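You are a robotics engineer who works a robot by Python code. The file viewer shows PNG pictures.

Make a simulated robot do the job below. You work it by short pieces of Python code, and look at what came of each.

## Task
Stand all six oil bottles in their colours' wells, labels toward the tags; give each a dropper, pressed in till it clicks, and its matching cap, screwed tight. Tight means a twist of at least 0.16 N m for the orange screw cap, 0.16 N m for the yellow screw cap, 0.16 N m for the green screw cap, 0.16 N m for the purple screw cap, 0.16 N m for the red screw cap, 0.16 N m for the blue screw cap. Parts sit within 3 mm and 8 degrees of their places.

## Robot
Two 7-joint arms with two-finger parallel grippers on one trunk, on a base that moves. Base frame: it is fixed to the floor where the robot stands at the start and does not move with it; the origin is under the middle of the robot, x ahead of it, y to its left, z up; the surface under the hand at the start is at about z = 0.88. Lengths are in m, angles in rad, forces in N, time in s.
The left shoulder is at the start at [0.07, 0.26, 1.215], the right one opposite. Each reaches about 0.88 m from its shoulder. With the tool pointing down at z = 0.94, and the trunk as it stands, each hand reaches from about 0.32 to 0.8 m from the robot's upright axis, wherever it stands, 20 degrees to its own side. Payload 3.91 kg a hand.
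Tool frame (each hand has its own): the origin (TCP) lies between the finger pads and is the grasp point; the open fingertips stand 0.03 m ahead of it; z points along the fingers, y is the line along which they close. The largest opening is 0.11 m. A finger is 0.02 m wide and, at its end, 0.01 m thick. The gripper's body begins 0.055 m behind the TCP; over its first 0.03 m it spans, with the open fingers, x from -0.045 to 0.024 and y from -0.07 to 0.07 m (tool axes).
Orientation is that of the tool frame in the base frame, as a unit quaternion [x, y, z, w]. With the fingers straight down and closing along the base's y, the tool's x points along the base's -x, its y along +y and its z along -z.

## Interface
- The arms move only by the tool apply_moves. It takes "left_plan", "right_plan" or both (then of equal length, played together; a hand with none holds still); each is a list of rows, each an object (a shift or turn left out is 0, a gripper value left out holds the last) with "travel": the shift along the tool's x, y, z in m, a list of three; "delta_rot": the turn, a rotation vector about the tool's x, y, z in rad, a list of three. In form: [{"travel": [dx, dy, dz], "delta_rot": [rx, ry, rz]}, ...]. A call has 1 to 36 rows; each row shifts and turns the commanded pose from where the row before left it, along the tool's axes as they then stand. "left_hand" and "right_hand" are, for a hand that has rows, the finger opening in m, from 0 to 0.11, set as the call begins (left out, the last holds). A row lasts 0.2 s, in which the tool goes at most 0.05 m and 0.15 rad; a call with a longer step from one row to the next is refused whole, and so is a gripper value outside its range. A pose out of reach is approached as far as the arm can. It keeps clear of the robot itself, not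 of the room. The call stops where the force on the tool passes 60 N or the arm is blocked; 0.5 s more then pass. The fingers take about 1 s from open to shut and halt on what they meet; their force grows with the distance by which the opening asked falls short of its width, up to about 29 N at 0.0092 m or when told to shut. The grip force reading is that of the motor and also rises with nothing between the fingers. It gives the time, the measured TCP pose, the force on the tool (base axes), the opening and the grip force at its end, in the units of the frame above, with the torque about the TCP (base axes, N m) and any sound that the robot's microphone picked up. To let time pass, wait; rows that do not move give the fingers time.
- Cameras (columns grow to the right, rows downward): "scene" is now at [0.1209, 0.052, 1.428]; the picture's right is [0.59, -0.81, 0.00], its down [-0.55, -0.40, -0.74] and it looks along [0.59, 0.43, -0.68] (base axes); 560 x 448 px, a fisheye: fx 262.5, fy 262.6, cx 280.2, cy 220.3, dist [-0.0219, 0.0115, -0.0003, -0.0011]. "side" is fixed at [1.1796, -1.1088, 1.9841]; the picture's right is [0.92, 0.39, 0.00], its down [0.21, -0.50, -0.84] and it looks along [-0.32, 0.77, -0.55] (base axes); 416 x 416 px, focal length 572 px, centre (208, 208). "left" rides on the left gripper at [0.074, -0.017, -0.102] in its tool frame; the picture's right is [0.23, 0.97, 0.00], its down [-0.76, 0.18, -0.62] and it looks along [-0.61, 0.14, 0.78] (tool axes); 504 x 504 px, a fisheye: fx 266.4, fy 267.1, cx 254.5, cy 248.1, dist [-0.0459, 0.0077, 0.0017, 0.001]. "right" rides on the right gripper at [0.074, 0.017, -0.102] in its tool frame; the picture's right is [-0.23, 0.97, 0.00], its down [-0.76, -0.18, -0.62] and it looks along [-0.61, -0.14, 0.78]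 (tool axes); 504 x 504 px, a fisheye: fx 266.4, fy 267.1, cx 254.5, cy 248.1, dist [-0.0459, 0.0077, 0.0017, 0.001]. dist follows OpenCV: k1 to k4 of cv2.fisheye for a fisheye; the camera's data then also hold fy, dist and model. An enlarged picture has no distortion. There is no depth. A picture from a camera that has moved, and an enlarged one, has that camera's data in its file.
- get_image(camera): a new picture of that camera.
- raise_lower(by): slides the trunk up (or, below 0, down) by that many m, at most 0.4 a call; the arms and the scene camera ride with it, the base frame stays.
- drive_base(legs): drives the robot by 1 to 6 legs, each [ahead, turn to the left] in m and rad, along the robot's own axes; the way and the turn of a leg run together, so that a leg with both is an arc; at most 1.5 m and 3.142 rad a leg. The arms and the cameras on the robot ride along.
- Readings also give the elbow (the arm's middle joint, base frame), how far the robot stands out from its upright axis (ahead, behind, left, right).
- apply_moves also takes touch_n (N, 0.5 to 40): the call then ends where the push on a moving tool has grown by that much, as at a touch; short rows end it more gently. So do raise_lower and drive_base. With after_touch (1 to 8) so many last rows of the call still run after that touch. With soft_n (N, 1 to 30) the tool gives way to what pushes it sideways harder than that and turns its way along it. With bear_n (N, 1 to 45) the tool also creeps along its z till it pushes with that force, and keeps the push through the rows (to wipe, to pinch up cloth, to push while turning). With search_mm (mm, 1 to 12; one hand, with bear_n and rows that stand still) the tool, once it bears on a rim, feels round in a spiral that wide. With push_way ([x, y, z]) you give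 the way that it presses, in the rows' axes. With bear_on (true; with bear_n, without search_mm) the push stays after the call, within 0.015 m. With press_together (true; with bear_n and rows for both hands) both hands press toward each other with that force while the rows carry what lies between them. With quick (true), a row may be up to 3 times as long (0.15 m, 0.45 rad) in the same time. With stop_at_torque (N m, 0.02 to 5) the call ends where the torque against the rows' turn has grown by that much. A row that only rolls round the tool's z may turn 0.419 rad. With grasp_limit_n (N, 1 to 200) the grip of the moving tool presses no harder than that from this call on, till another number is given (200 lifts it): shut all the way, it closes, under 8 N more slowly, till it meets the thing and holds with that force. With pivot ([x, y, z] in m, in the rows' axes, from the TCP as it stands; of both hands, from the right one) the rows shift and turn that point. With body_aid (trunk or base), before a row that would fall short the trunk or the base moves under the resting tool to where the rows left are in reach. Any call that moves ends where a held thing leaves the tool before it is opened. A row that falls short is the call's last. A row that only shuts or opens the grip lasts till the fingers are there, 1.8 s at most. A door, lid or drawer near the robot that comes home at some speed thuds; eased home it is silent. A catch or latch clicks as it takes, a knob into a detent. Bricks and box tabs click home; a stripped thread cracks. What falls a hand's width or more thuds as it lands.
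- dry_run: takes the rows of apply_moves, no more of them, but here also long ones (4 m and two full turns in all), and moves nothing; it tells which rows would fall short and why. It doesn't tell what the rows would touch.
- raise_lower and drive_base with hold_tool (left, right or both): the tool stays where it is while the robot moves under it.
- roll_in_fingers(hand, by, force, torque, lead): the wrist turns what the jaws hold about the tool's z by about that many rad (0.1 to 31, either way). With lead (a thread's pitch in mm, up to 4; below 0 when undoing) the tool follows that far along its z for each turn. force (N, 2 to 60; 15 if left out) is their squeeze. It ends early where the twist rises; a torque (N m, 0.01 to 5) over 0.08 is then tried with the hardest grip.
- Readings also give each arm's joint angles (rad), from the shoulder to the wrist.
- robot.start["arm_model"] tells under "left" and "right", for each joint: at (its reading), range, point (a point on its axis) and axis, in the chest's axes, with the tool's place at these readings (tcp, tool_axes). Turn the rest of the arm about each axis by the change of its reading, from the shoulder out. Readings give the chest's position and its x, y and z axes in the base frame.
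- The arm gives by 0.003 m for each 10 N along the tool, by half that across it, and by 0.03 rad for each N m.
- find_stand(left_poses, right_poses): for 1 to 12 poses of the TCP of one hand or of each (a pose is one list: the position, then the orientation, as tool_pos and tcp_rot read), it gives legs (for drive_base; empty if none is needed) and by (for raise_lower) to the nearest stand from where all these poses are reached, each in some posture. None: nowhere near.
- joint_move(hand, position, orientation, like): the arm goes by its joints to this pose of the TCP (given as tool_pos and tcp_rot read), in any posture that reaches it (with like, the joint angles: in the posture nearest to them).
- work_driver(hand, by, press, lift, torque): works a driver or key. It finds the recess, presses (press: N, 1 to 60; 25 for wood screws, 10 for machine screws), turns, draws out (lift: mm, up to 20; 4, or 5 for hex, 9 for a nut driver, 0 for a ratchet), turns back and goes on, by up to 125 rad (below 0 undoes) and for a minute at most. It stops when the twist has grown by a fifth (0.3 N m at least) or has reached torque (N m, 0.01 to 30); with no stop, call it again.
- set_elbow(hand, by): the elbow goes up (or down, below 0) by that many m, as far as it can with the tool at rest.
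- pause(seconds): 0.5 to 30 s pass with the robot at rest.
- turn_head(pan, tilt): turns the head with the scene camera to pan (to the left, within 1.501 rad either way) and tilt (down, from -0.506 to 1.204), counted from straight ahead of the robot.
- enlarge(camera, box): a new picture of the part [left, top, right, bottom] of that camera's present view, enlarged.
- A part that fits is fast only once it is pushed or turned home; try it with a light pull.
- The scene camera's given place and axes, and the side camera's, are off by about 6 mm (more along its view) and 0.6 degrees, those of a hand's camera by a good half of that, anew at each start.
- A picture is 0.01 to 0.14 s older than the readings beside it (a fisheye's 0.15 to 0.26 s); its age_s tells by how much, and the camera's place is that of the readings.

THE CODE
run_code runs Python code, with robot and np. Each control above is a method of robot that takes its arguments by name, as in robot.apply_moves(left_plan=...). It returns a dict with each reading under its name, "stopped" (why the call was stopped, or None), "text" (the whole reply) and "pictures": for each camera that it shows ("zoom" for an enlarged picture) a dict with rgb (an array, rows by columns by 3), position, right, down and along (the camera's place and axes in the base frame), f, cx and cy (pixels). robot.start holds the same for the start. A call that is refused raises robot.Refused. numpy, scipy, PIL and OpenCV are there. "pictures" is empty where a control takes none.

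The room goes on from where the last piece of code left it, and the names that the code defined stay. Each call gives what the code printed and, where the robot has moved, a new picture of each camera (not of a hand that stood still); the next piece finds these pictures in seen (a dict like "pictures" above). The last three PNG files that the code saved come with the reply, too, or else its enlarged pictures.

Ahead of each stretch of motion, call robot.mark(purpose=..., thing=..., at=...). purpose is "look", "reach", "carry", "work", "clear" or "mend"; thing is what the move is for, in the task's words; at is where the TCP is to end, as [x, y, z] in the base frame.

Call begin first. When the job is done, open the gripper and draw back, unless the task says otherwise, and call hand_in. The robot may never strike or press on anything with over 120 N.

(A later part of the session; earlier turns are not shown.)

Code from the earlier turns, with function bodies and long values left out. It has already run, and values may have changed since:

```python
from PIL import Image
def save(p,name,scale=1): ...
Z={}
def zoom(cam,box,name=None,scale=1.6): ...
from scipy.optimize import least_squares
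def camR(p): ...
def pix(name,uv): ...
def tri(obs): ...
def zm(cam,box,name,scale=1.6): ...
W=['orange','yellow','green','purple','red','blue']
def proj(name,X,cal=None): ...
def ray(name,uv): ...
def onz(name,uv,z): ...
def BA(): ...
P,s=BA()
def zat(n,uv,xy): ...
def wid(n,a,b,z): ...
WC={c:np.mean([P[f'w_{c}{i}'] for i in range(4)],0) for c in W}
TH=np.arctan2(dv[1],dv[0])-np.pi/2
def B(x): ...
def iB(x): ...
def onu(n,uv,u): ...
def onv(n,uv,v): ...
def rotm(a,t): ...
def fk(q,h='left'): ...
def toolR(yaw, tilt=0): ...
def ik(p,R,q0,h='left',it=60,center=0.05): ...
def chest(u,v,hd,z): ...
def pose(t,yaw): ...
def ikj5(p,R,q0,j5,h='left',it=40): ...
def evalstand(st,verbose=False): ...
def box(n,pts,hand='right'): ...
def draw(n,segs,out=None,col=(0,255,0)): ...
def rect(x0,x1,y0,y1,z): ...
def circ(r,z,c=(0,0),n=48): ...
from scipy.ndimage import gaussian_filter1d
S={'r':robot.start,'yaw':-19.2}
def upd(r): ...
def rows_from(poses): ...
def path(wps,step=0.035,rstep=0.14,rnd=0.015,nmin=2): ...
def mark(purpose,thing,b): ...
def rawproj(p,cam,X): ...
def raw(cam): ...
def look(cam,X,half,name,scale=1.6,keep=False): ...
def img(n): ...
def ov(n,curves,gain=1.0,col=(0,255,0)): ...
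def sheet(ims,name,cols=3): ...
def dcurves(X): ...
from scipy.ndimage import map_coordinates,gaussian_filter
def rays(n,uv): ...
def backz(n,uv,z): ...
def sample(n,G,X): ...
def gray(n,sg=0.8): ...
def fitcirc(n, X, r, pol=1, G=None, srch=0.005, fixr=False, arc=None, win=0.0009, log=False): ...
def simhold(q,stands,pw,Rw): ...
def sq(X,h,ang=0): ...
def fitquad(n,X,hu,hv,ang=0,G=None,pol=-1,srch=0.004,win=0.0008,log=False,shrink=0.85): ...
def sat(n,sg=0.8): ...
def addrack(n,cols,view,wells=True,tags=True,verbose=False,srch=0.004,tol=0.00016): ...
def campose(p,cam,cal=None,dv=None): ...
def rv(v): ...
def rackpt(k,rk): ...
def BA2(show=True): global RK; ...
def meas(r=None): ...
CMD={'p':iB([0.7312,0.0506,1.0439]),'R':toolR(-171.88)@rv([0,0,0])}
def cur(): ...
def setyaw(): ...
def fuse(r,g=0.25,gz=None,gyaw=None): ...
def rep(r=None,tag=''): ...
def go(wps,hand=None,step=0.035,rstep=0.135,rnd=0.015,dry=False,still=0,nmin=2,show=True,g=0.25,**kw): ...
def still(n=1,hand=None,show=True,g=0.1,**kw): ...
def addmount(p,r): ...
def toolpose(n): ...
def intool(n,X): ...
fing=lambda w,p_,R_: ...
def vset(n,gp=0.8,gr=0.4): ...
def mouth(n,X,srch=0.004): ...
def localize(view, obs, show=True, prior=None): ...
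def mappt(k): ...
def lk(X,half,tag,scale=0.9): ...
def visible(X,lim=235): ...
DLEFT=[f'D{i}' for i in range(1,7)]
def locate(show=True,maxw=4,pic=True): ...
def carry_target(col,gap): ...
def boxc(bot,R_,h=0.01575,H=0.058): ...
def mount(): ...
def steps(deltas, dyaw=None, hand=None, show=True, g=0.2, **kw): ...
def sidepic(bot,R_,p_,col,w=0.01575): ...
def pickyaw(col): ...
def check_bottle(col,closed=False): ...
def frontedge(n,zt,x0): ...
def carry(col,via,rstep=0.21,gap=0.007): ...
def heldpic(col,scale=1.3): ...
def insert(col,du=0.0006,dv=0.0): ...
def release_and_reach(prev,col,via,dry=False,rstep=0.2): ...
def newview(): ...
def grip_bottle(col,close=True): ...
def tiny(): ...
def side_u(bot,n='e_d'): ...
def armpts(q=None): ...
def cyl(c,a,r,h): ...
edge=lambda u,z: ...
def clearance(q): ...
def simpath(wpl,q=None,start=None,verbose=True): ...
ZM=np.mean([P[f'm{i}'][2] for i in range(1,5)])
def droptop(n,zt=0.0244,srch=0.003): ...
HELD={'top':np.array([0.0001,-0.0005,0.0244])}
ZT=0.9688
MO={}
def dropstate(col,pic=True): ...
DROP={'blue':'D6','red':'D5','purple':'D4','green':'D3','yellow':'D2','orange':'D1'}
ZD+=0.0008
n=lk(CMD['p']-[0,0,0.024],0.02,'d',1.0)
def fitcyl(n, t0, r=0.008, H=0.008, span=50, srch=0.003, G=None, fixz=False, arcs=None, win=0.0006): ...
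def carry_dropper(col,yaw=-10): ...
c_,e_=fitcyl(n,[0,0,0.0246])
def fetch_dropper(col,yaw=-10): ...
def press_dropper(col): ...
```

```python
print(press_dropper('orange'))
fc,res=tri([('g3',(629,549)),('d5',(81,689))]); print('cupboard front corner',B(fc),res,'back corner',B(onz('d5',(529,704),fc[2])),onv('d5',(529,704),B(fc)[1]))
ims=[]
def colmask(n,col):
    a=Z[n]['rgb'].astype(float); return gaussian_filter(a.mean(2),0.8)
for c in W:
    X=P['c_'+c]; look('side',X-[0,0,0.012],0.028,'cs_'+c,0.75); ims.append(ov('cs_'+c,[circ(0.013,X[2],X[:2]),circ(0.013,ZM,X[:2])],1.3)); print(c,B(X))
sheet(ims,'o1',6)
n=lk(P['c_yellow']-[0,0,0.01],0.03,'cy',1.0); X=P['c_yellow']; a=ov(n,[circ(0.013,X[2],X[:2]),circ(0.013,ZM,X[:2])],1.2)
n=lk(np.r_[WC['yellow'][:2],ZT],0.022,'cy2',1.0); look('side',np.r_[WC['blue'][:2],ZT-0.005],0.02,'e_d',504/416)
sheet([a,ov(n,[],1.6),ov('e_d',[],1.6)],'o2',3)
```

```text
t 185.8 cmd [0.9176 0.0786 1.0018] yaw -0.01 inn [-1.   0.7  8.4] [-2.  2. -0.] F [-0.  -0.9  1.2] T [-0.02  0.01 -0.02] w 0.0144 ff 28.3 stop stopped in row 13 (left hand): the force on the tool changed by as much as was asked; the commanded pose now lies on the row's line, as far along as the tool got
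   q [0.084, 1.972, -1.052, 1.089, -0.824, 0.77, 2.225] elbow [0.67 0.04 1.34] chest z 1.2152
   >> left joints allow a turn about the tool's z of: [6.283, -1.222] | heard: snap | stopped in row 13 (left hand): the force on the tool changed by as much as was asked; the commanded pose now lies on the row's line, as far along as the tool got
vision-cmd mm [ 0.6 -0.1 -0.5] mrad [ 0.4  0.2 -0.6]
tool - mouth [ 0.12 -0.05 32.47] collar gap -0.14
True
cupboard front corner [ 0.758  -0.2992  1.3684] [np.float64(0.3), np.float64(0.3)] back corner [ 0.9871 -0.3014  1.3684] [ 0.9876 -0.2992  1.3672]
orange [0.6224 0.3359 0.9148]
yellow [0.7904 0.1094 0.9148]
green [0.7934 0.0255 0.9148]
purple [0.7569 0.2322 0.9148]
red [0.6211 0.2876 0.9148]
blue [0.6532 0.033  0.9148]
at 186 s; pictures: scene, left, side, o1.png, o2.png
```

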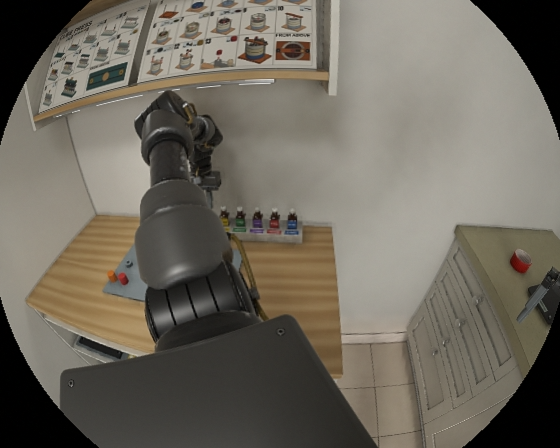

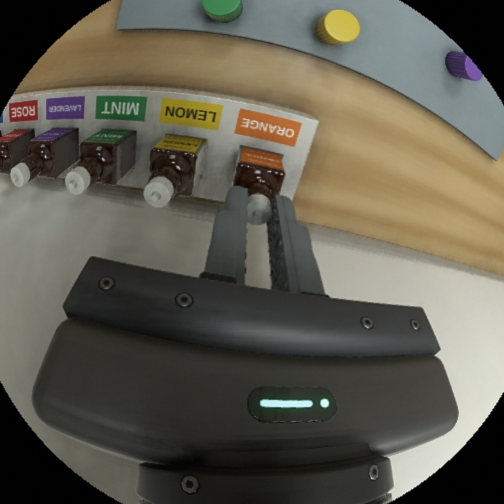

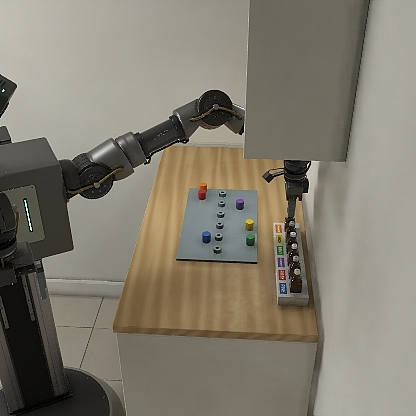

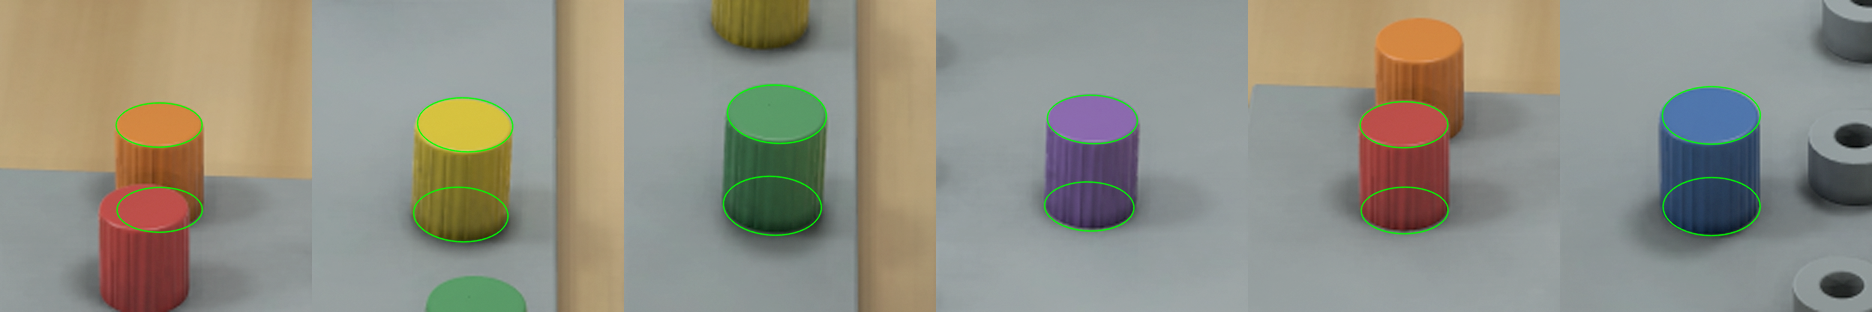

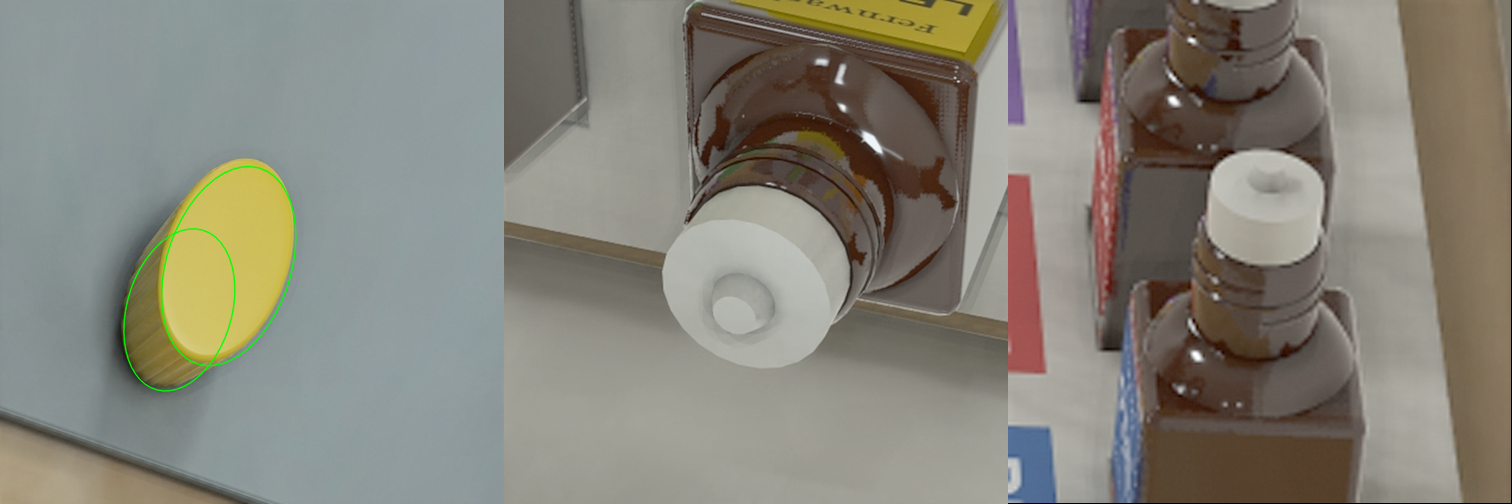

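```python
ZC=ZM+0.008+0.0312
def chroma(n):
    a=Z[n]['rgb'].astype(float); return gaussian_filter((a.max(2)-a.min(2))/(a.max(2)+10),1.0)
def capfit(n,t0,fixz=False,srch=0.003):
    return fitcyl(n,t0,r=0.0133,H=0.0295,G=chroma(n),arcs=[(np.pi,0.0004),(0,0.0298)],span=45,srch=srch,fixz=fixz)
def reach_cap(col,yaw,prev,zup=1.026,opening=0.038,open_first=True):
    p=B(CMD['p']); d=B(P['c_'+col]); y0=S['yaw']
    wp=[(p[0]-0.002,p[1],zup,y0),(0.87,p[1]+0.1*(d[1]-p[1]),zup,0.7*y0+0.3*yaw),(d[0]+0.025*(0.87-d[0])/0.25,d[1]-0.1*(d[1]-p[1]),0.985,yaw),(d[0],d[1],0.962,yaw),(d[0],d[1],ZC,yaw)]
    simpath(wp,verbose=False); print('worst',S['worst'].round(3)); assert S['worst'][0]>0.03 and S['worst'][1]>0.009
    if open_first: mark('clear',prev,p); still(1,hand=opening,show=False)
    mark('reach',col+' screw cap',wp[-1]); go(wp,step=0.033,rnd=0.012,hand=opening)
    newview(); n=lk(CMD['p']-[0,0,0.02],0.03,'c',1.3); z0=CMD['p'][2]-P['c_'+col][2]; t,er=capfit(n,[0,0,z0]); print('cap in tool',(t*1000).round(2),round(er*1000,3),'expected z',round(z0*1000,1))
    p_,R_=toolpose(n); Image.fromarray(ov(n,[circ(0.0133,0.0004)@R_.T+p_+R_@t,circ(0.0133,0.0298)@R_.T+p_+R_@t],1.3)).save('o2.png'); return t,n
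t,n=reach_cap('orange',38,'dropper')
```

```text
worst [0.066 0.033 0.043]
 t 190.4 cmd [0.6222 0.3365 0.9242] yaw 37.93 inn [-0.6  2.4  1.3] [-4. -3. -5.] F [-0.2  0.3  0.4] T [-0.02  0.01 -0.01] w 0.0385 ff 0.0 stop None
   q [1.096, 2.47, -2.166, 1.435, -0.703, 0.473, 2.365] elbow [0.45 0.22 1.33] chest z 1.2141
   >> left joints allow a turn about the tool's z of: [5.76, -0.873]
cap in tool [ 1.03  0.7  10.41] 0.001 expected z 9.4
at 190 s; pictures: scene, left, side, o2.png
```

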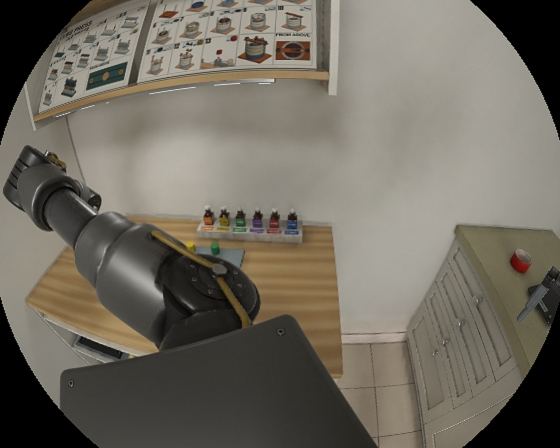

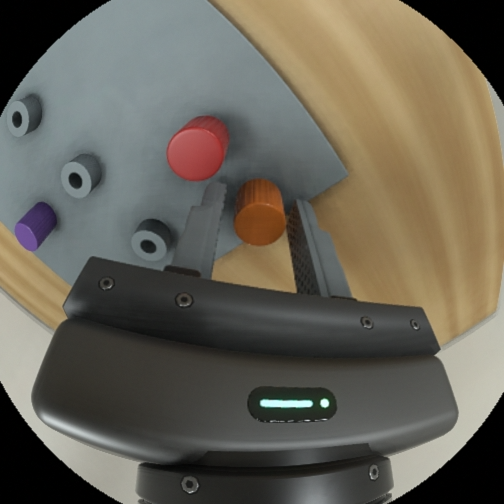

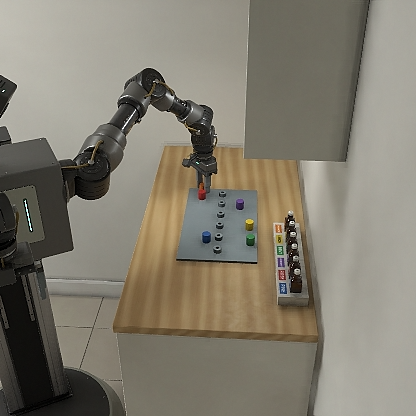

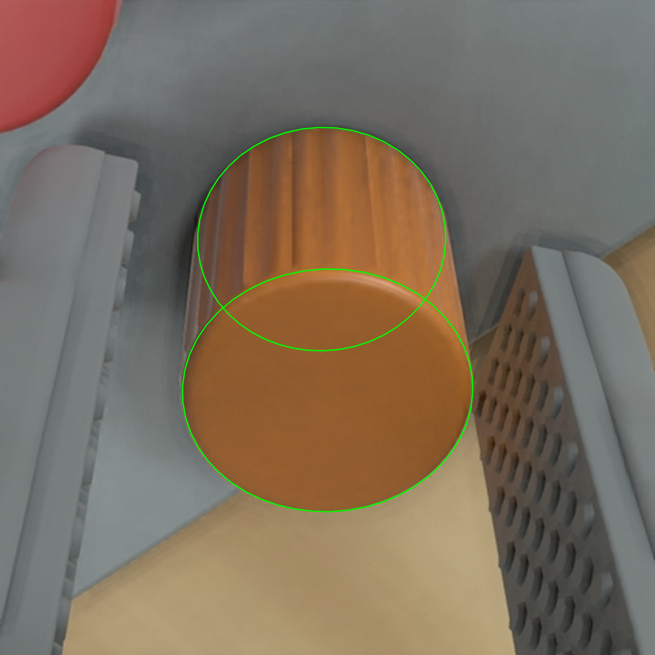

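```python
DT={}
for c in W:
    X=np.r_[MO[c][:2],ZT+0.008]; look('side',X,0.02,'ds_'+c,0.7); look('scene',X,0.02,'dc_'+c,0.7)
    a,rr,e=fitcirc('ds_'+c,X,0.008,pol=0,srch=0.0015,arc=(20,160),fixr=True,win=0.0006)
    print(c,'before',(B(MO[c]-WC[c])[:2]*1000).round(2),'side now',(B(a-WC[c])[:2]*1000).round(2),round(e*1000,2)); DT[c]=a
sheet([ov('ds_'+c,[circ(0.008,DT[c][2],DT[c][:2])],1.0) for c in W],'o1',6)
def grip_cap(col,t,n):
    p_,R_=toolpose(n); e=B(R_@(t-[0,0,t[2]])); CMD['p']=CMD['p']+0.7*(P['c_'+col]-R_@t-CMD['p'])
    r=steps([tuple(e),(0,0,0),(0,0,0)],hand=0.0,show=False)
    if r['left_finger_force']<20: r=still(1,show=False)
    newview(); n=lk(CMD['p']-[0,0,0.02],0.03,'c',1.0); t,er=capfit(n,[0,0,t[2]],srch=0.002); print('grip',r['left_gripper_width'],r['left_finger_force'],'cap',(t*1000).round(2),round(er*1000,3))
    HELD['cap']=t; assert 0.023<r['left_gripper_width']<0.028 and er<0.0001
def carry_cap(col,yaw):
    p=B(CMD['p']); w=B(MO[col]); zh=ZT+0.0112+0.005+HELD['cap'][2]+0.030; y0=S['yaw']
    wp=[(p[0],p[1],p[2]+0.04,y0),(p[0]+0.3*(0.87-p[0]),p[1]+0.35*(w[1]-p[1]),1.005,0.6*y0+0.4*yaw),(0.868,w[1]+0.005*np.sign(p[1]-w[1]),zh+0.006,yaw),(w[0]-0.003,w[1],zh+0.007,yaw),(w[0],w[1],zh,yaw)]
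    simpath(wp,verbose=False); print('worst',S['worst'].round(3)); assert S['worst'][0]>0.03 and S['worst'][1]>0.008
    mark('carry',col+' screw cap',wp[-1]); go(wp,step=0.033,rnd=0.01)
    return cap_offset(col)
def cap_offset(col):
    n0=locate(pic=False,show=True); S['n0']=n0; vset(n0,1.0,0.2); p_,R_=toolpose(n0)
    n=lk(p_-[0,0,0.035],0.035,'c',1.2); bt=p_+R_@(HELD['cap']+[0,0,0.030]); X=MO[col]
    S['e']=B(bt-X); print('cap bottom - mouth',(S['e']*1000).round(2),'tilt',B(R_[:,2])[:2])
    cv=[circ(0.0133,0.0004)@R_.T+p_+R_@HELD['cap'],circ(0.0133,0.0298)@R_.T+p_+R_@HELD['cap'],circ(0.008,X[2]+0.008,X[:2]),circ(0.0088,X[2],X[:2])]
    look('side',X+[0,0,0.015],0.03,'e_d',1.2*504/416); sheet([ov(n,cv,1.4),ov('e_d',cv,1.3)],'o2',2)
grip_cap('orange',t,n)
carry_cap('orange',38)
```

```text
orange before [-0.18 -0.55] side now [-0.29 -0.7 ] 0.06
yellow before [-0.59  0.29] side now [ 0.05 -0.42] 0.04
green before [-0.65  0.46] side now [-0.31  0.13] 0.04
purple before [-0.54 -0.55] side now [-0.21 -0.63] 0.03
red before [0.06 0.02] side now [-0.08 -0.05] 0.03
blue before [-0.55  0.06] side now [-0.3  -0.07] 0.03
grip 0.0252 29.2 cap [-0.12  0.28  9.77] 0.007
worst [0.062 0.034 0.038]
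 t 194.8 cmd [0.9178 0.0786 1.0244] yaw 37.93 inn [-1.3  0.1 -1.6] [ 0. -2. -5.] F [-1.1  0.5 -0.5] T [-0.01 -0.01  0.  ] w 0.0252 ff 28.7 stop None
   q [0.159, 1.955, -0.96, 1.018, -1.058, 0.723, 2.723] elbow [0.66 0.04 1.34] chest z 1.2168
   >> left joints allow a turn about the tool's z of: [6.283, -0.524]
v56 n 12 dv mm [ 0.2  0.2 -0.6] [-0.2  0.7  0.4] rms 0.05
vision-cmd mm [ 0.5  0.2 -2.3] mrad [ 0.8 -2.5 -0.3]
cap bottom - mouth [ 0.17  0.56 13.48] tilt [0.003  0.0009]
at 195 s; pictures: scene, left, side, o1.png, o2.png
```

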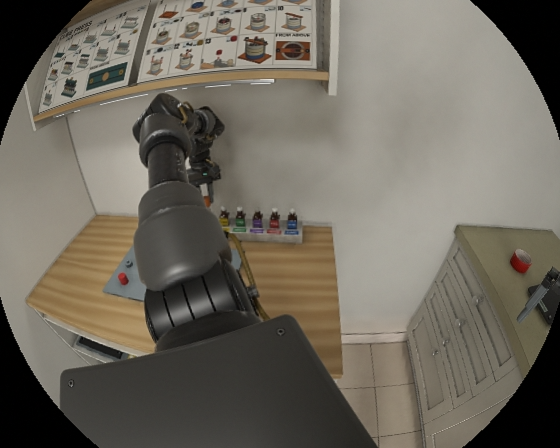

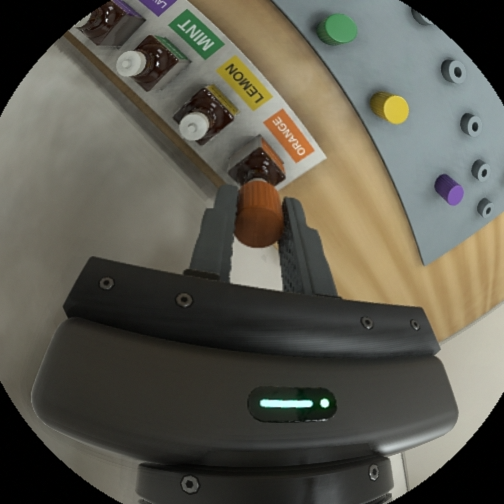

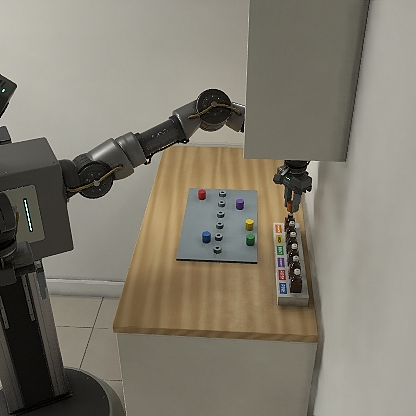

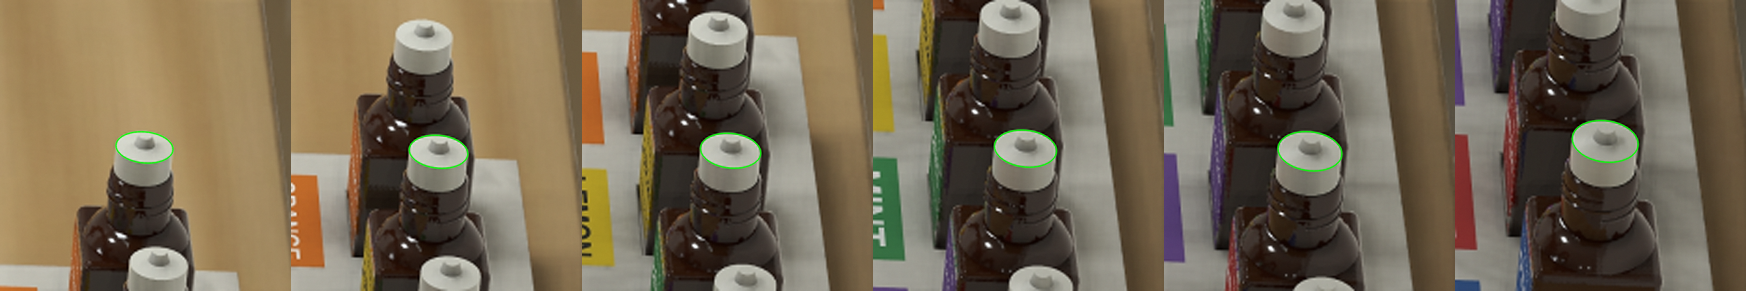

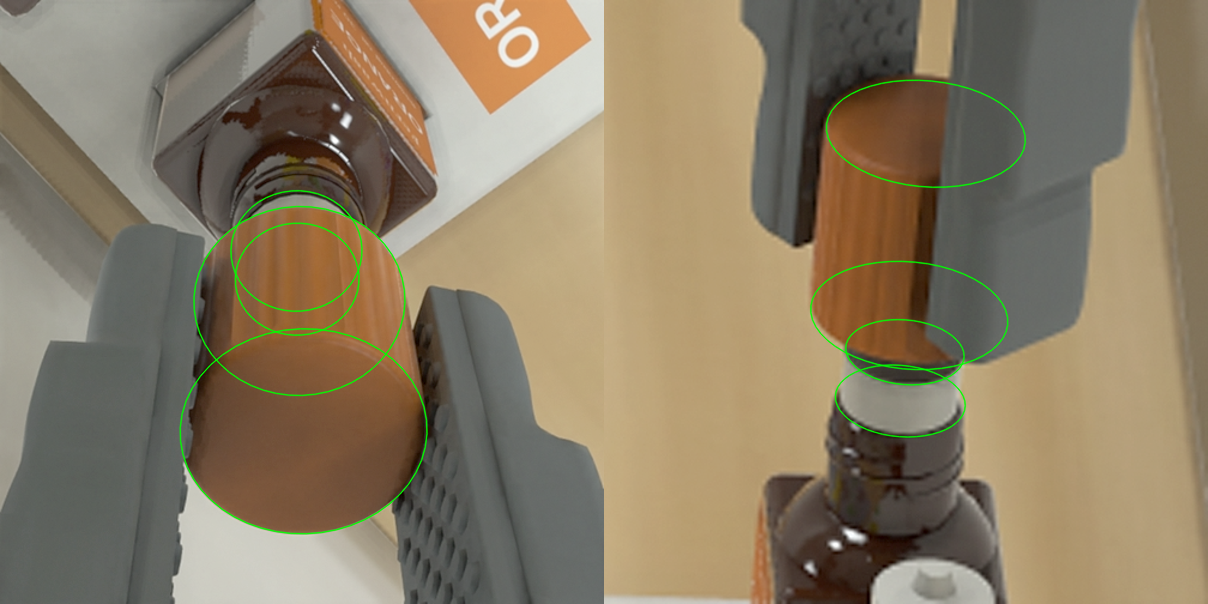

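```python
for c in W: MO[c]=np.r_[DT[c][:2],ZT]
def capstate(col,pic=True):
    n0=locate(pic=False,show=False); S['n0']=n0; p_,R_=toolpose(n0); X=MO[col]
    n=lk(X+[0,0,0.008],0.032,'c',1.2); z0=HELD['cap'][2]
    print('tool - mouth',(B(p_-X)*1000).round(2),'cap bottom (if no slip) %.2f'%((p_[2]-z0-0.030-X[2])*1000),'tilt',B(R_[:,2])[:2])
    if pic:
        look('side',X+[0,0,0.005],0.03,'e_d',1.2*504/416); sheet([ov(n,[],1.4),ov('e_d',[],1.3)],'o2',2)
    return n
def seat_cap(col):
    p_,R_=toolpose(S['n0']); e=B(p_+R_@(HELD['cap']+[0,0,0.030])-MO[col]); k=(e[2]-0.001)/4
    mark('carry',col+' screw cap',B(CMD['p'])-e-[0,0,0.008])
    return steps([(-e[0]*0.7,-e[1]*0.7,-k*0.7),(-e[0]*0.3,-e[1]*0.3,-k*1.1),(0,0,-k*1.1),(0,0,-k*1.1)]+[(0,0,-0.0018)]*11,touch_n=4)
r=seat_cap('orange'); n=capstate('orange'); print(capfit(n,HELD['cap'],srch=0.002))
```

```text
t 197.9 cmd [0.9177 0.0784 1.0005] yaw 37.89 inn [-1.1  1.3 10.7] [ 2. -2. -4.] F [0.1 0.5 0.4] T [0.02 0.   0.  ] w 0.0252 ff 29.0 stop stopped in row 13 (left hand): the force on the tool changed by as much as was asked; the commanded pose now lies on the row's line, as far along as the tool got
   q [0.194, 1.916, -0.984, 1.018, -1.045, 0.681, 2.73] elbow [0.67 0.05 1.32] chest z 1.2167
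   >> left joints allow a turn about the tool's z of: [6.283, -0.524] | stopped in row 13 (left hand): the force on the tool changed by as much as was asked; the commanded pose now lies on the row's line, as far along as the tool got
tool - mouth [ 0.21  0.23 30.66] cap bottom (if no slip) -9.11 tilt [0.0016 0.0013]
(array([0.0005, 0.0001, 0.0089]), 3.722006714976245e-05)
at 198 s; pictures: scene, left, side, o2.png
```

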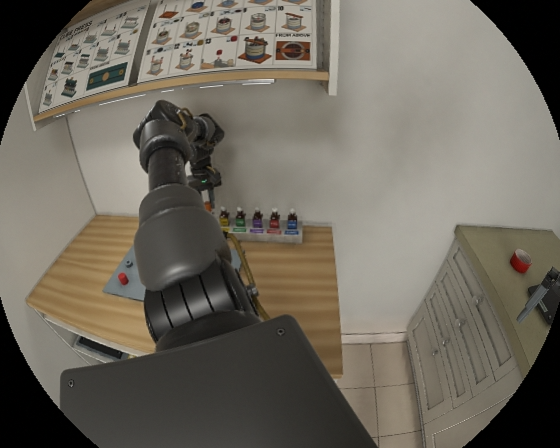

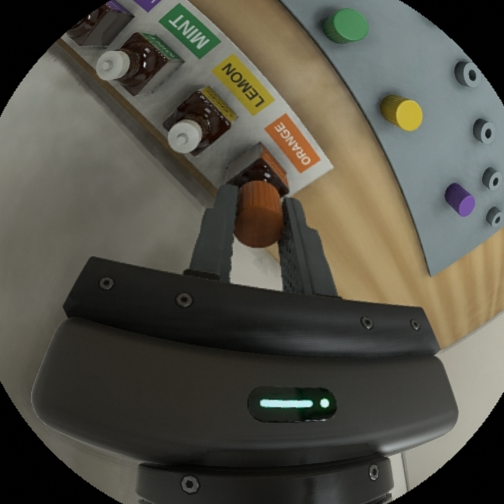

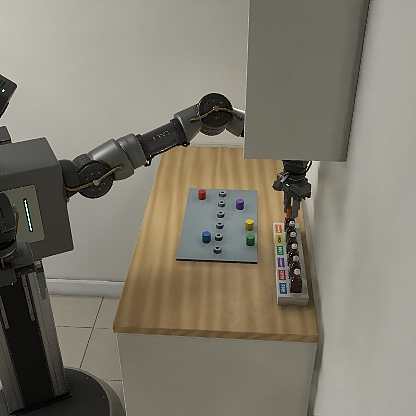

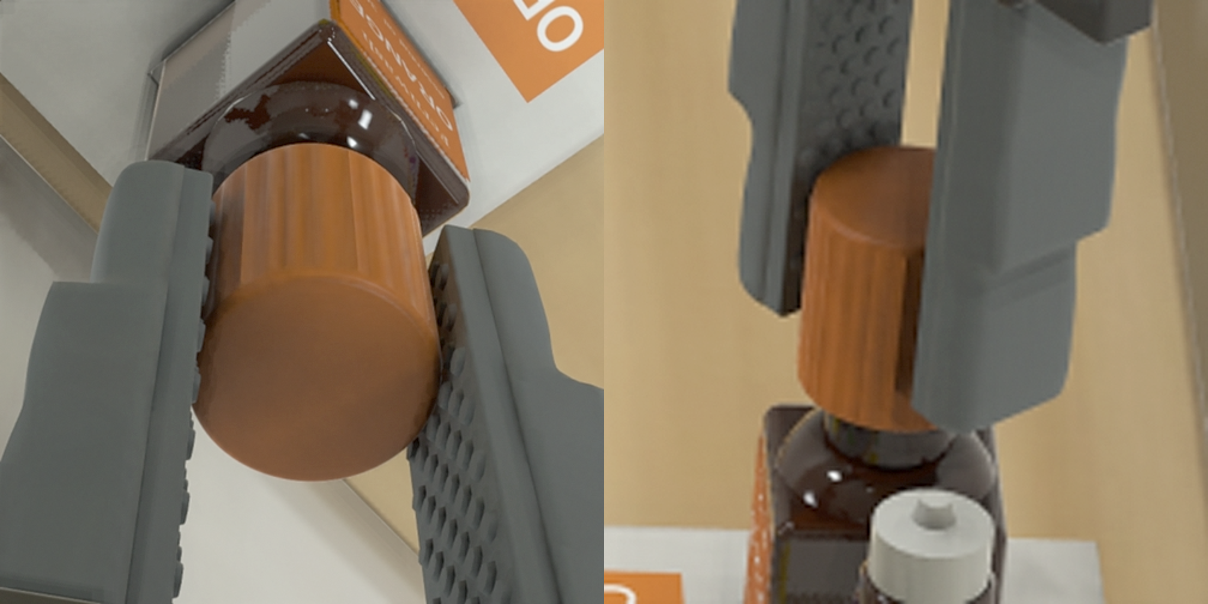

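```python
vset(S['n0'],0.8,0.2)
mark('work','orange screw cap',B(CMD['p'])-[0,0,0.003])
r=robot.roll_in_fingers(hand='left',by=1.4,force=15,torque=0.22,lead=3); 
def after_roll(r):
    S['r']=r; p,R=meas(r); xb=B(R[:,0]); y=np.degrees(np.arctan2(-xb[1],-xb[0])); CMD['R']=rv([0,0,np.radians(y-S['yaw'])])@CMD['R']; setyaw(); fuse(r,0.2,0.7); rep(r)
after_roll(r)
def capheight(col):
    n=capstate(col); p_,R_=toolpose(n); t,er=capfit(n,[0,0,HELD['cap'][2]],srch=0.002); X=p_+R_@t
    print('cap in tool',(t*1000).round(2),round(er*1000,3),'cap top - mouth',(B(X-MO[col])*1000).round(2)); return X
capheight('orange');
```

```text
vision-cmd mm [ 0.5  0.3 -1. ] mrad [ 0.9 -1.3 -0.2]
 t 204.0 cmd [0.9177 0.0785 0.9995] yaw -42.20 inn [-1.9 -0.8 -0.3] [ 0.  1. -0.] F [0.  0.  0.3] T [ 0.02 -0.02 -0.03] w 0.0406 ff 0.0 stop None
   q [0.11, 1.96, -1.045, 1.086, -0.86, 0.745, 1.468] elbow [0.67 0.04 1.34] chest z 1.2165
   >> fingers rolled: 1.396 | strokes: 2
tool - mouth [-0.02 -1.08 29.48] cap bottom (if no slip) -10.29 tilt [ 0.0002 -0.    ]
cap in tool [0.75 1.1  8.16] 0.035 cap top - mouth [ 0.17  0.23 21.32]
at 204 s; pictures: scene, left, side, o2.png
```

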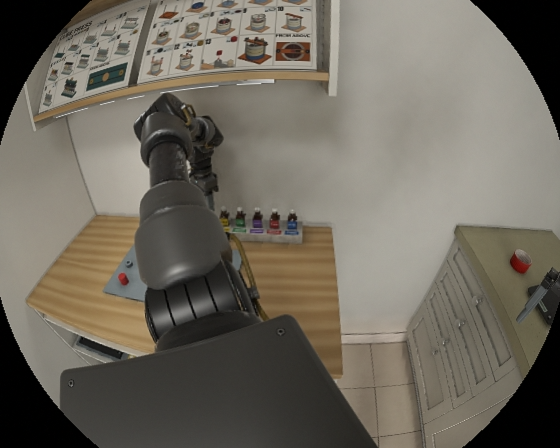

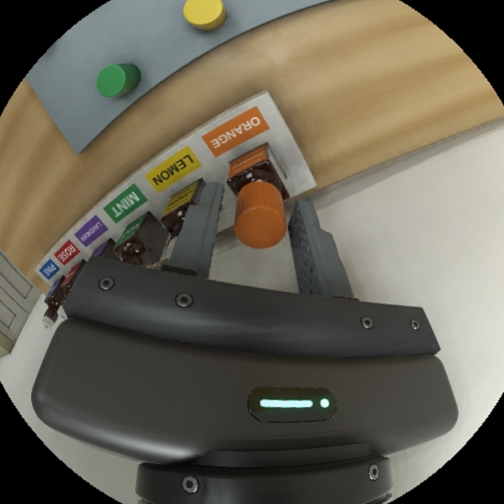

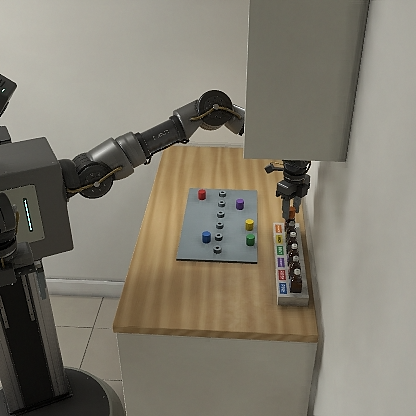

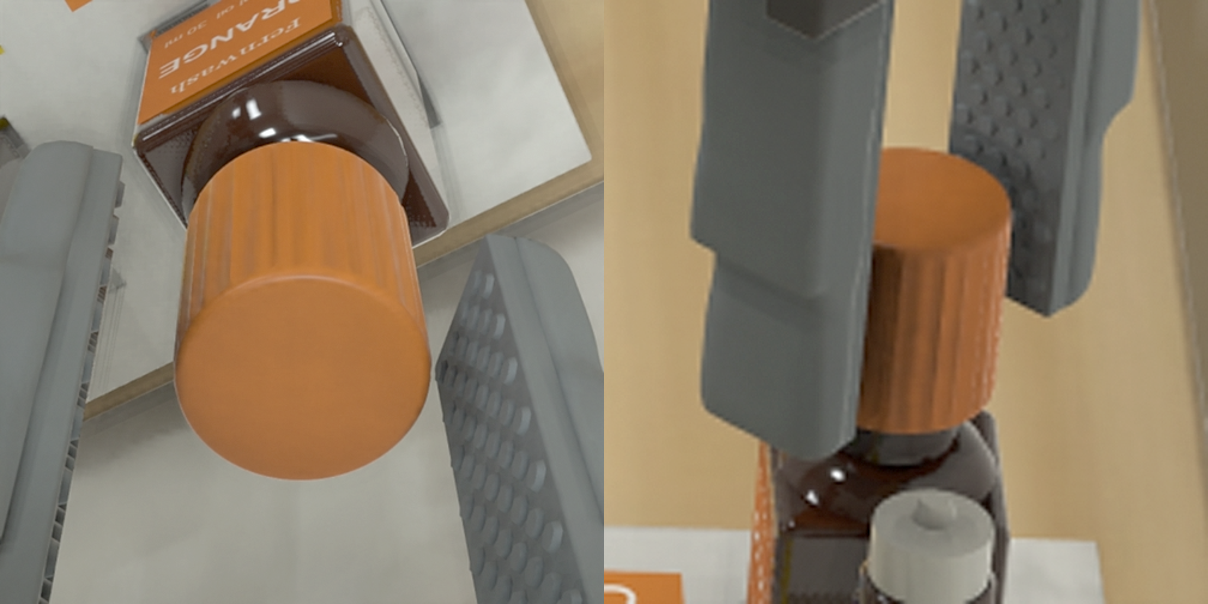

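```python
def back_to(yaw,corr=(0,0,0),hand=None):
    p,R=cur(); p2=p+iB(corr); dy=np.radians(yaw-S['yaw']); R1=toolR(S['yaw']+np.degrees(0.12*np.sign(dy)))
    rows=rows_from([(p2,R1)]); rest=dy-0.12*np.sign(dy); k=int(np.ceil(abs(rest)/0.36))+1; w=np.ones(k); w[-1]=0.45; w=w/w.sum()*rest
    rows+=[{'delta_rot':[0,0,float(-a)]} for a in w]
    kw={} if hand is None else {'left_hand':hand}
    r=robot.apply_moves(left_plan=rows,**kw); CMD['p']=p2; CMD['R']=toolR(yaw); S['yaw']=yaw; fuse(r,0.15); return r
def cap_now(col):
    newview(); n=lk(CMD['p']-[0,0,0.02],0.03,'c',1.0); t,er=capfit(n,[0,0,HELD['cap'][2]],srch=0.003); return t,er,n
def side_top(col):
    X=MO[col]+[0,0,0.02]; look('side',X,0.025,'e_d',1.0); n='e_d'; a=Z[n]['rgb'].astype(float)
    dz=np.linspace(-0.006,0.004,101); ang=np.radians(np.linspace(55,125,25))+TH; ring=np.c_[np.cos(ang),np.sin(ang),0*ang]*0.013
    Xs=X+ring[None]+dz[:,None,None]*np.array([0,0,1.]); d=0
    for ch in range(3): d=d+np.gradient(gaussian_filter1d(sample(n,gaussian_filter(a[...,ch],0.8),Xs),2,axis=0),axis=0)**2
    return 20+1000*dz[np.median(np.sqrt(d),axis=1).argmax()]
def stroke(col,y0,by,torque=0.22,lead=3,zt=0.0095):
    t,er,n=cap_now(col); p_,R_=toolpose(n); e=B(R_@(t-[0,0,zt])); e[2]=np.clip(e[2],-0.001,0.001)*0.7
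    if er>0.00008 or np.abs(e).max()>0.003: e=np.zeros(3)
    back_to(y0,e)
    r=robot.roll_in_fingers(hand='left',by=by,force=15,torque=torque,lead=lead)
    S['r']=r; p,R=meas(r); xb=B(R[:,0]); y=np.degrees(np.arctan2(-xb[1],-xb[0])); CMD['R']=rv([0,0,np.radians(y-S['yaw'])])@CMD['R']; setyaw(); fuse(r,0.2,0.5)
    known=('time','left_','right_','trunk travel','robot x','stands out','chest ','head pan','left joints allow')
    ex=' | '.join(l for l in r['text'].split('\n') if not l.startswith(known))
    print('t',r['time'],'corr',(e*1000).round(1),'yaw %.0f'%S['yaw'],'z %.4f'%CMD['p'][2],'top %.1f'%side_top(col),'q',r['left_joint angles'][4:],'>>',ex)
    return r
print(side_top('orange'))
for i in range(2):
    r=stroke('orange',42,1.5)
    if r['stopped'] or r.get('fingers rolled',1.5)<1.4: break
capheight('orange');
```

```text
21.6
t 212.4 corr [0.3 1.3 0.7] yaw -44 z 0.9998 top 21.5 q [-1.037, 0.684, 1.302] >> fingers rolled: 1.501 | strokes: 2
t 220.8 corr [0.6 0.9 0.1] yaw -44 z 1.0001 top 20.6 q [-1.07, 0.679, 1.281] >> fingers rolled: 1.501 | strokes: 2
tool - mouth [ 1.31  1.13 29.16] cap bottom (if no slip) -10.61 tilt [-0.0023  0.0034]
cap in tool [ 0.18 -0.55  9.54] 0.039 cap top - mouth [ 0.77  0.89 19.62]
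at 221 s; pictures: scene, side, o2.png
```

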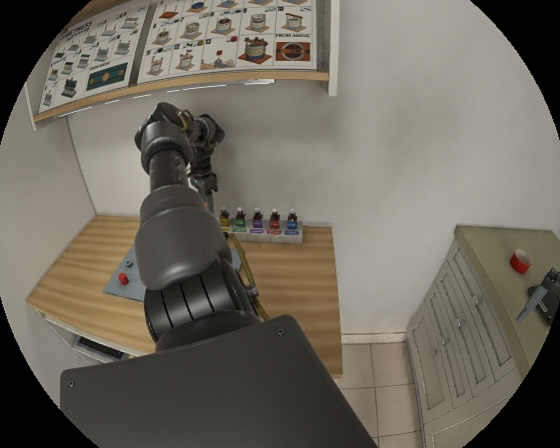

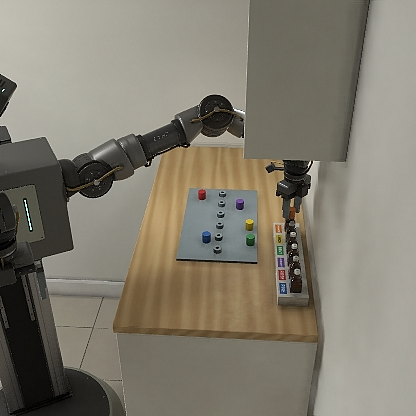

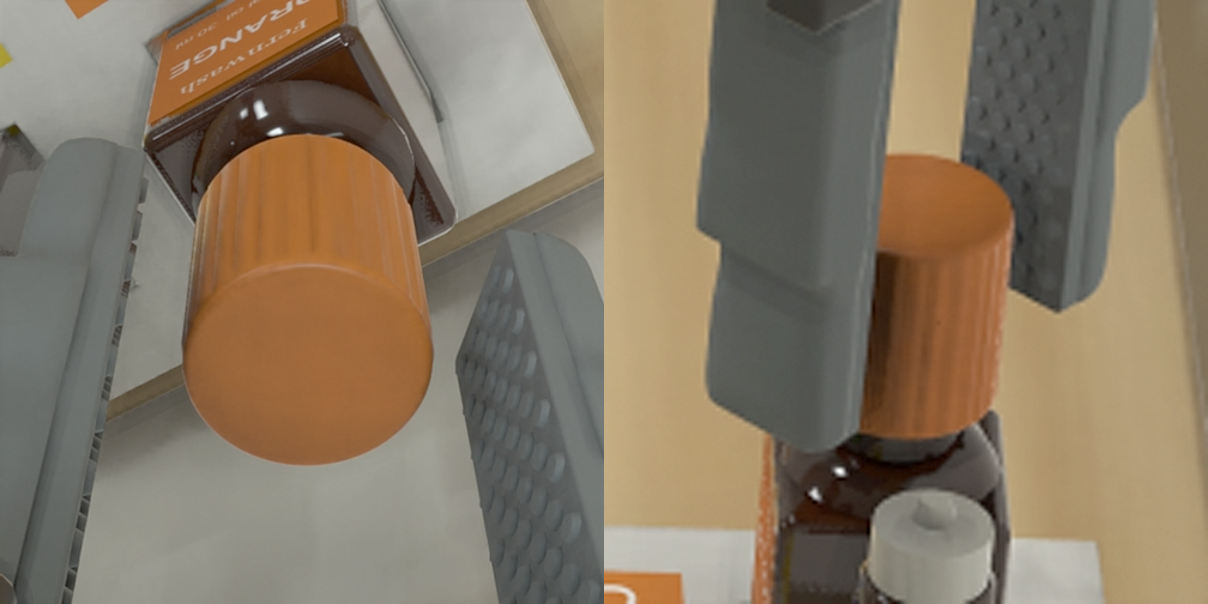

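```python
print(S['r']['left_gripper_width'],[k for k in S['r'] if k not in robot.start])
for i in range(2):
    r=stroke('orange',42,1.5)
    if r['stopped'] or r.get('fingers rolled',1.5)<1.4: break
print(r['text'])
capheight('orange');
```

```text
0.0407 ['left_mean force', 'right_mean force', 'fingers rolled', 'strokes']
t 229.5 corr [-0.5 -0.3 -0.1] yaw -44 z 0.9997 top 19.9 q [-1.033, 0.689, 1.307] >> fingers rolled: 1.501 | strokes: 2
t 238.2 corr [ 0.9 -0.6  0. ] yaw -44 z 0.9982 top 18.7 q [-1.047, 0.691, 1.292] >> fingers rolled: 1.501 | strokes: 2
time: 238.2
left_tool_pos: [0.8409, 0.3782, 0.997]
left_tcp_rot: [0.213, 0.977, -0.002, 0.0]
left_force: [0.2, -0.2, -0.5]
left_mean force: [-0.17, -0.18, -0.12]
left_torque: [0.01, 0.0, 0.04]
left_gripper_width: 0.0404
left_finger_force: 0.1
left_joint angles: [0.188, 1.911, -0.983, 1.002, -1.047, 0.691, 1.292]
left_elbow: [0.6227, 0.2646, 1.3177]
right_tool_pos: [0.4802, -0.4679, 1.2113]
right_tcp_rot: [0.361, 0.932, 0.0, -0.003]
right_force: [0.4, -0.8, 0.3]
right_mean force: [0.06, -0.09, -0.13]
right_torque: [0.01, 0.04, 0.02]
right_gripper_width: 0.1098
right_finger_force: 0.0
right_joint angles: [2.484, -0.005, -2.018, 1.656, -1.023, 0.876, -3.009]
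right_elbow: [0.2284, -0.5353, 1.504]
trunk travel left (down, up): [-0.726, 0.214]
robot x, y, heading: [0.1444, -0.1558, -0.734]
stands out: [0.504, 0.284, 0.919, 0.326]
chest position: [0.15, -0.1564, 1.2133]
chest axes: [[0.7425, -0.6698, -0.0002], [0.6698, 0.7425, -0.0002], [0.0002, 0.0, 1.0]]
head pan, tilt: [1.148, 0.621]
fingers rolled: 1.501
strokes: 2
tool - mouth [ 1.4   0.74 28.  ] cap bottom (if no slip) -11.77 tilt [ 0.0007 -0.0029]
cap in tool [ 0.23 -0.85  9.58] 0.034 cap top - mouth [ 0.65  0.26 18.42]
at 238 s; pictures: scene, side, o2.png
```

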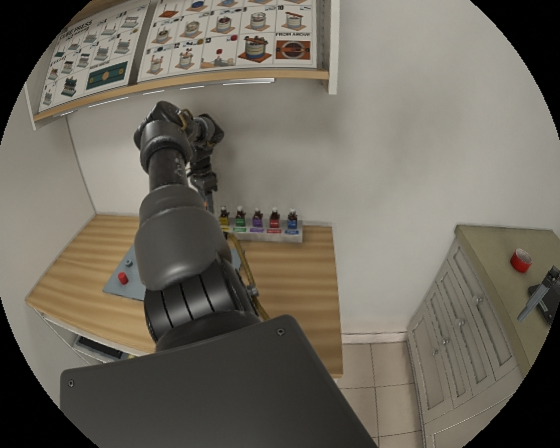

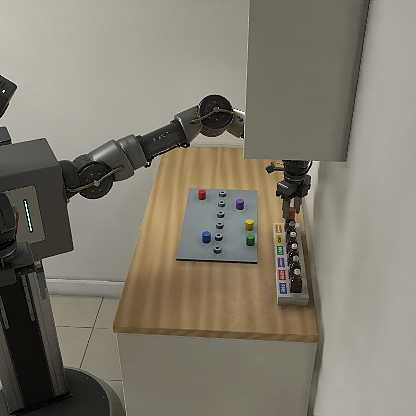

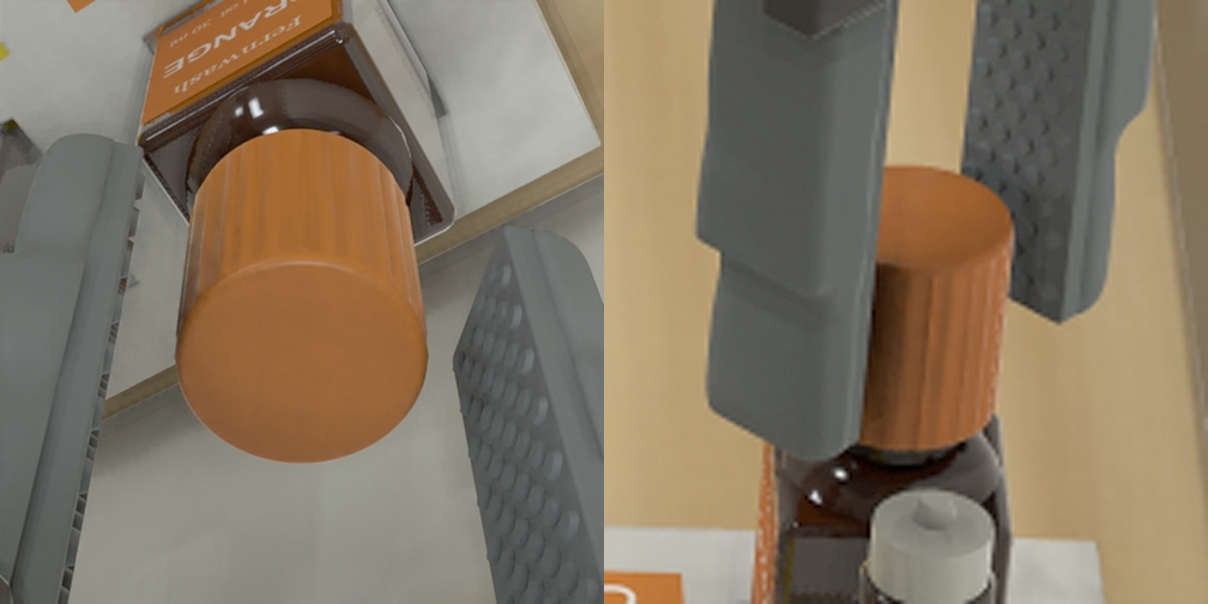

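```python
for i in range(3):
    r=stroke('orange',42,1.5)
    if r['stopped'] or r.get('fingers rolled',1.5)<1.4 or len([k for k in r if k not in robot.start])>4: break
print([ (k,r[k]) for k in r if k not in robot.start], r['stopped'])
capheight('orange');
```

```text
t 247.1 corr [-0.8 -0.4  0. ] yaw -44 z 0.9970 top 18.6 q [-1.005, 0.696, 1.326] >> fingers rolled: 1.501 | strokes: 2
t 255.9 corr [0.2 0.1 0.4] yaw -44 z 0.9970 top 17.3 q [-1.03, 0.689, 1.309] >> fingers rolled: 1.501 | strokes: 2
t 264.3 corr [-0.  -0.6 -0.4] yaw -44 z 0.9965 top 16.7 q [-1.054, 0.677, 1.288] >> fingers rolled: 1.501 | strokes: 2
[('left_mean force', [-0.46, 0.13, -0.07]), ('right_mean force', [0.13, -0.12, 0.27]), ('fingers rolled', 1.501), ('strokes', 2)] None
tool - mouth [ 1.08  0.58 25.74] cap bottom (if no slip) -14.03 tilt [-0.0014 -0.0021]
cap in tool [-0.02 -0.36  9.54] 0.031 cap top - mouth [ 0.84  0.28 16.2 ]
at 264 s; pictures: scene, side, o2.png
```

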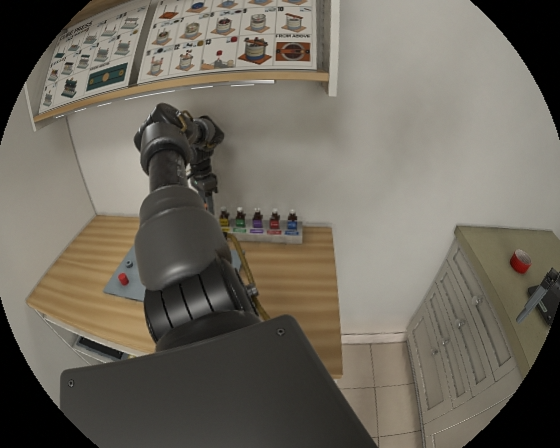

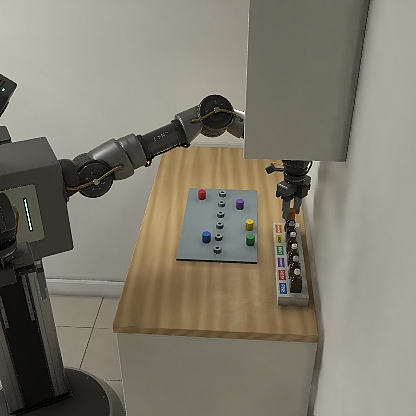

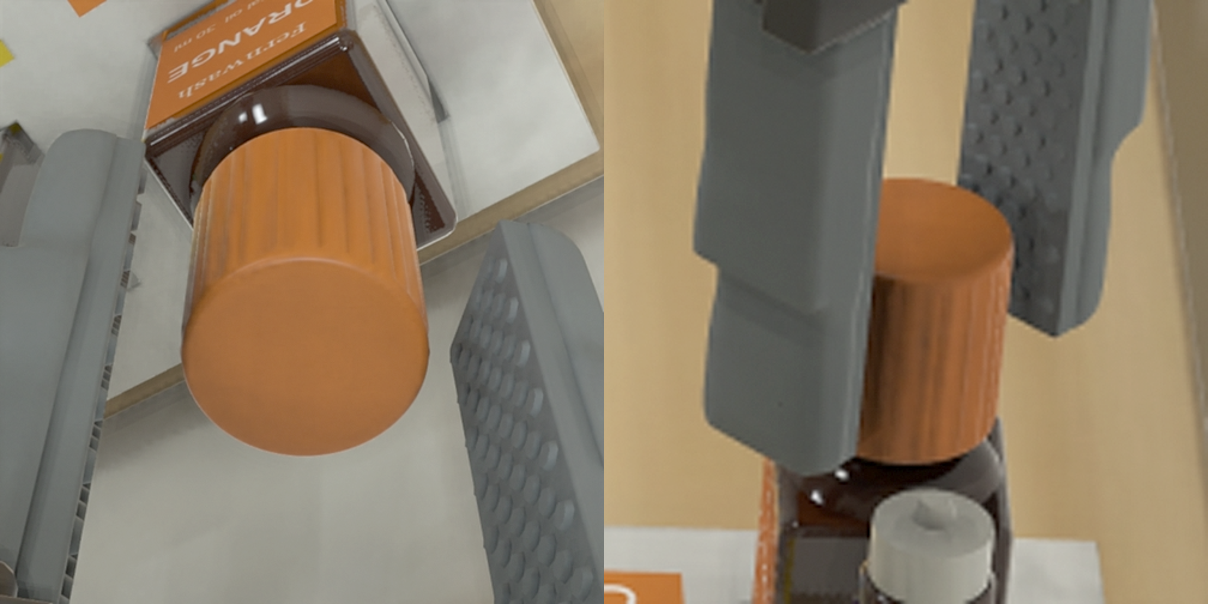

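```python
for i in range(2):
    r=stroke('orange',42,1.5)
    if r['stopped'] or r.get('fingers rolled',1.5)<1.4 or len([k for k in r if k not in robot.start])>4: break
print([ (k,r[k]) for k in r if k not in robot.start], r['stopped'])
capheight('orange');
```

```text
t 280.3 corr [-0.2 -0.3 -0. ] yaw 20 z 0.9956 top 16.5 q [-1.218, 0.597, 2.267] >> fingers rolled: 0.733 | strokes: 2 | stopped: the twist at the wrist rose to the torque asked for
[('left_mean force', [-0.03, -0.22, 0.2]), ('right_mean force', [-0.23, 0.17, 0.13]), ('fingers rolled', 0.733), ('strokes', 2)] the twist at the wrist rose to the torque asked for
tool - mouth [ 1.3   1.23 25.85] cap bottom (if no slip) -13.92 tilt [-0.0008 -0.0001]
cap in tool [ 1.28 -0.17 10.13] 0.03 cap top - mouth [ 0.15  0.64 15.72]
at 280 s; pictures: scene, left, side, o2.png
```

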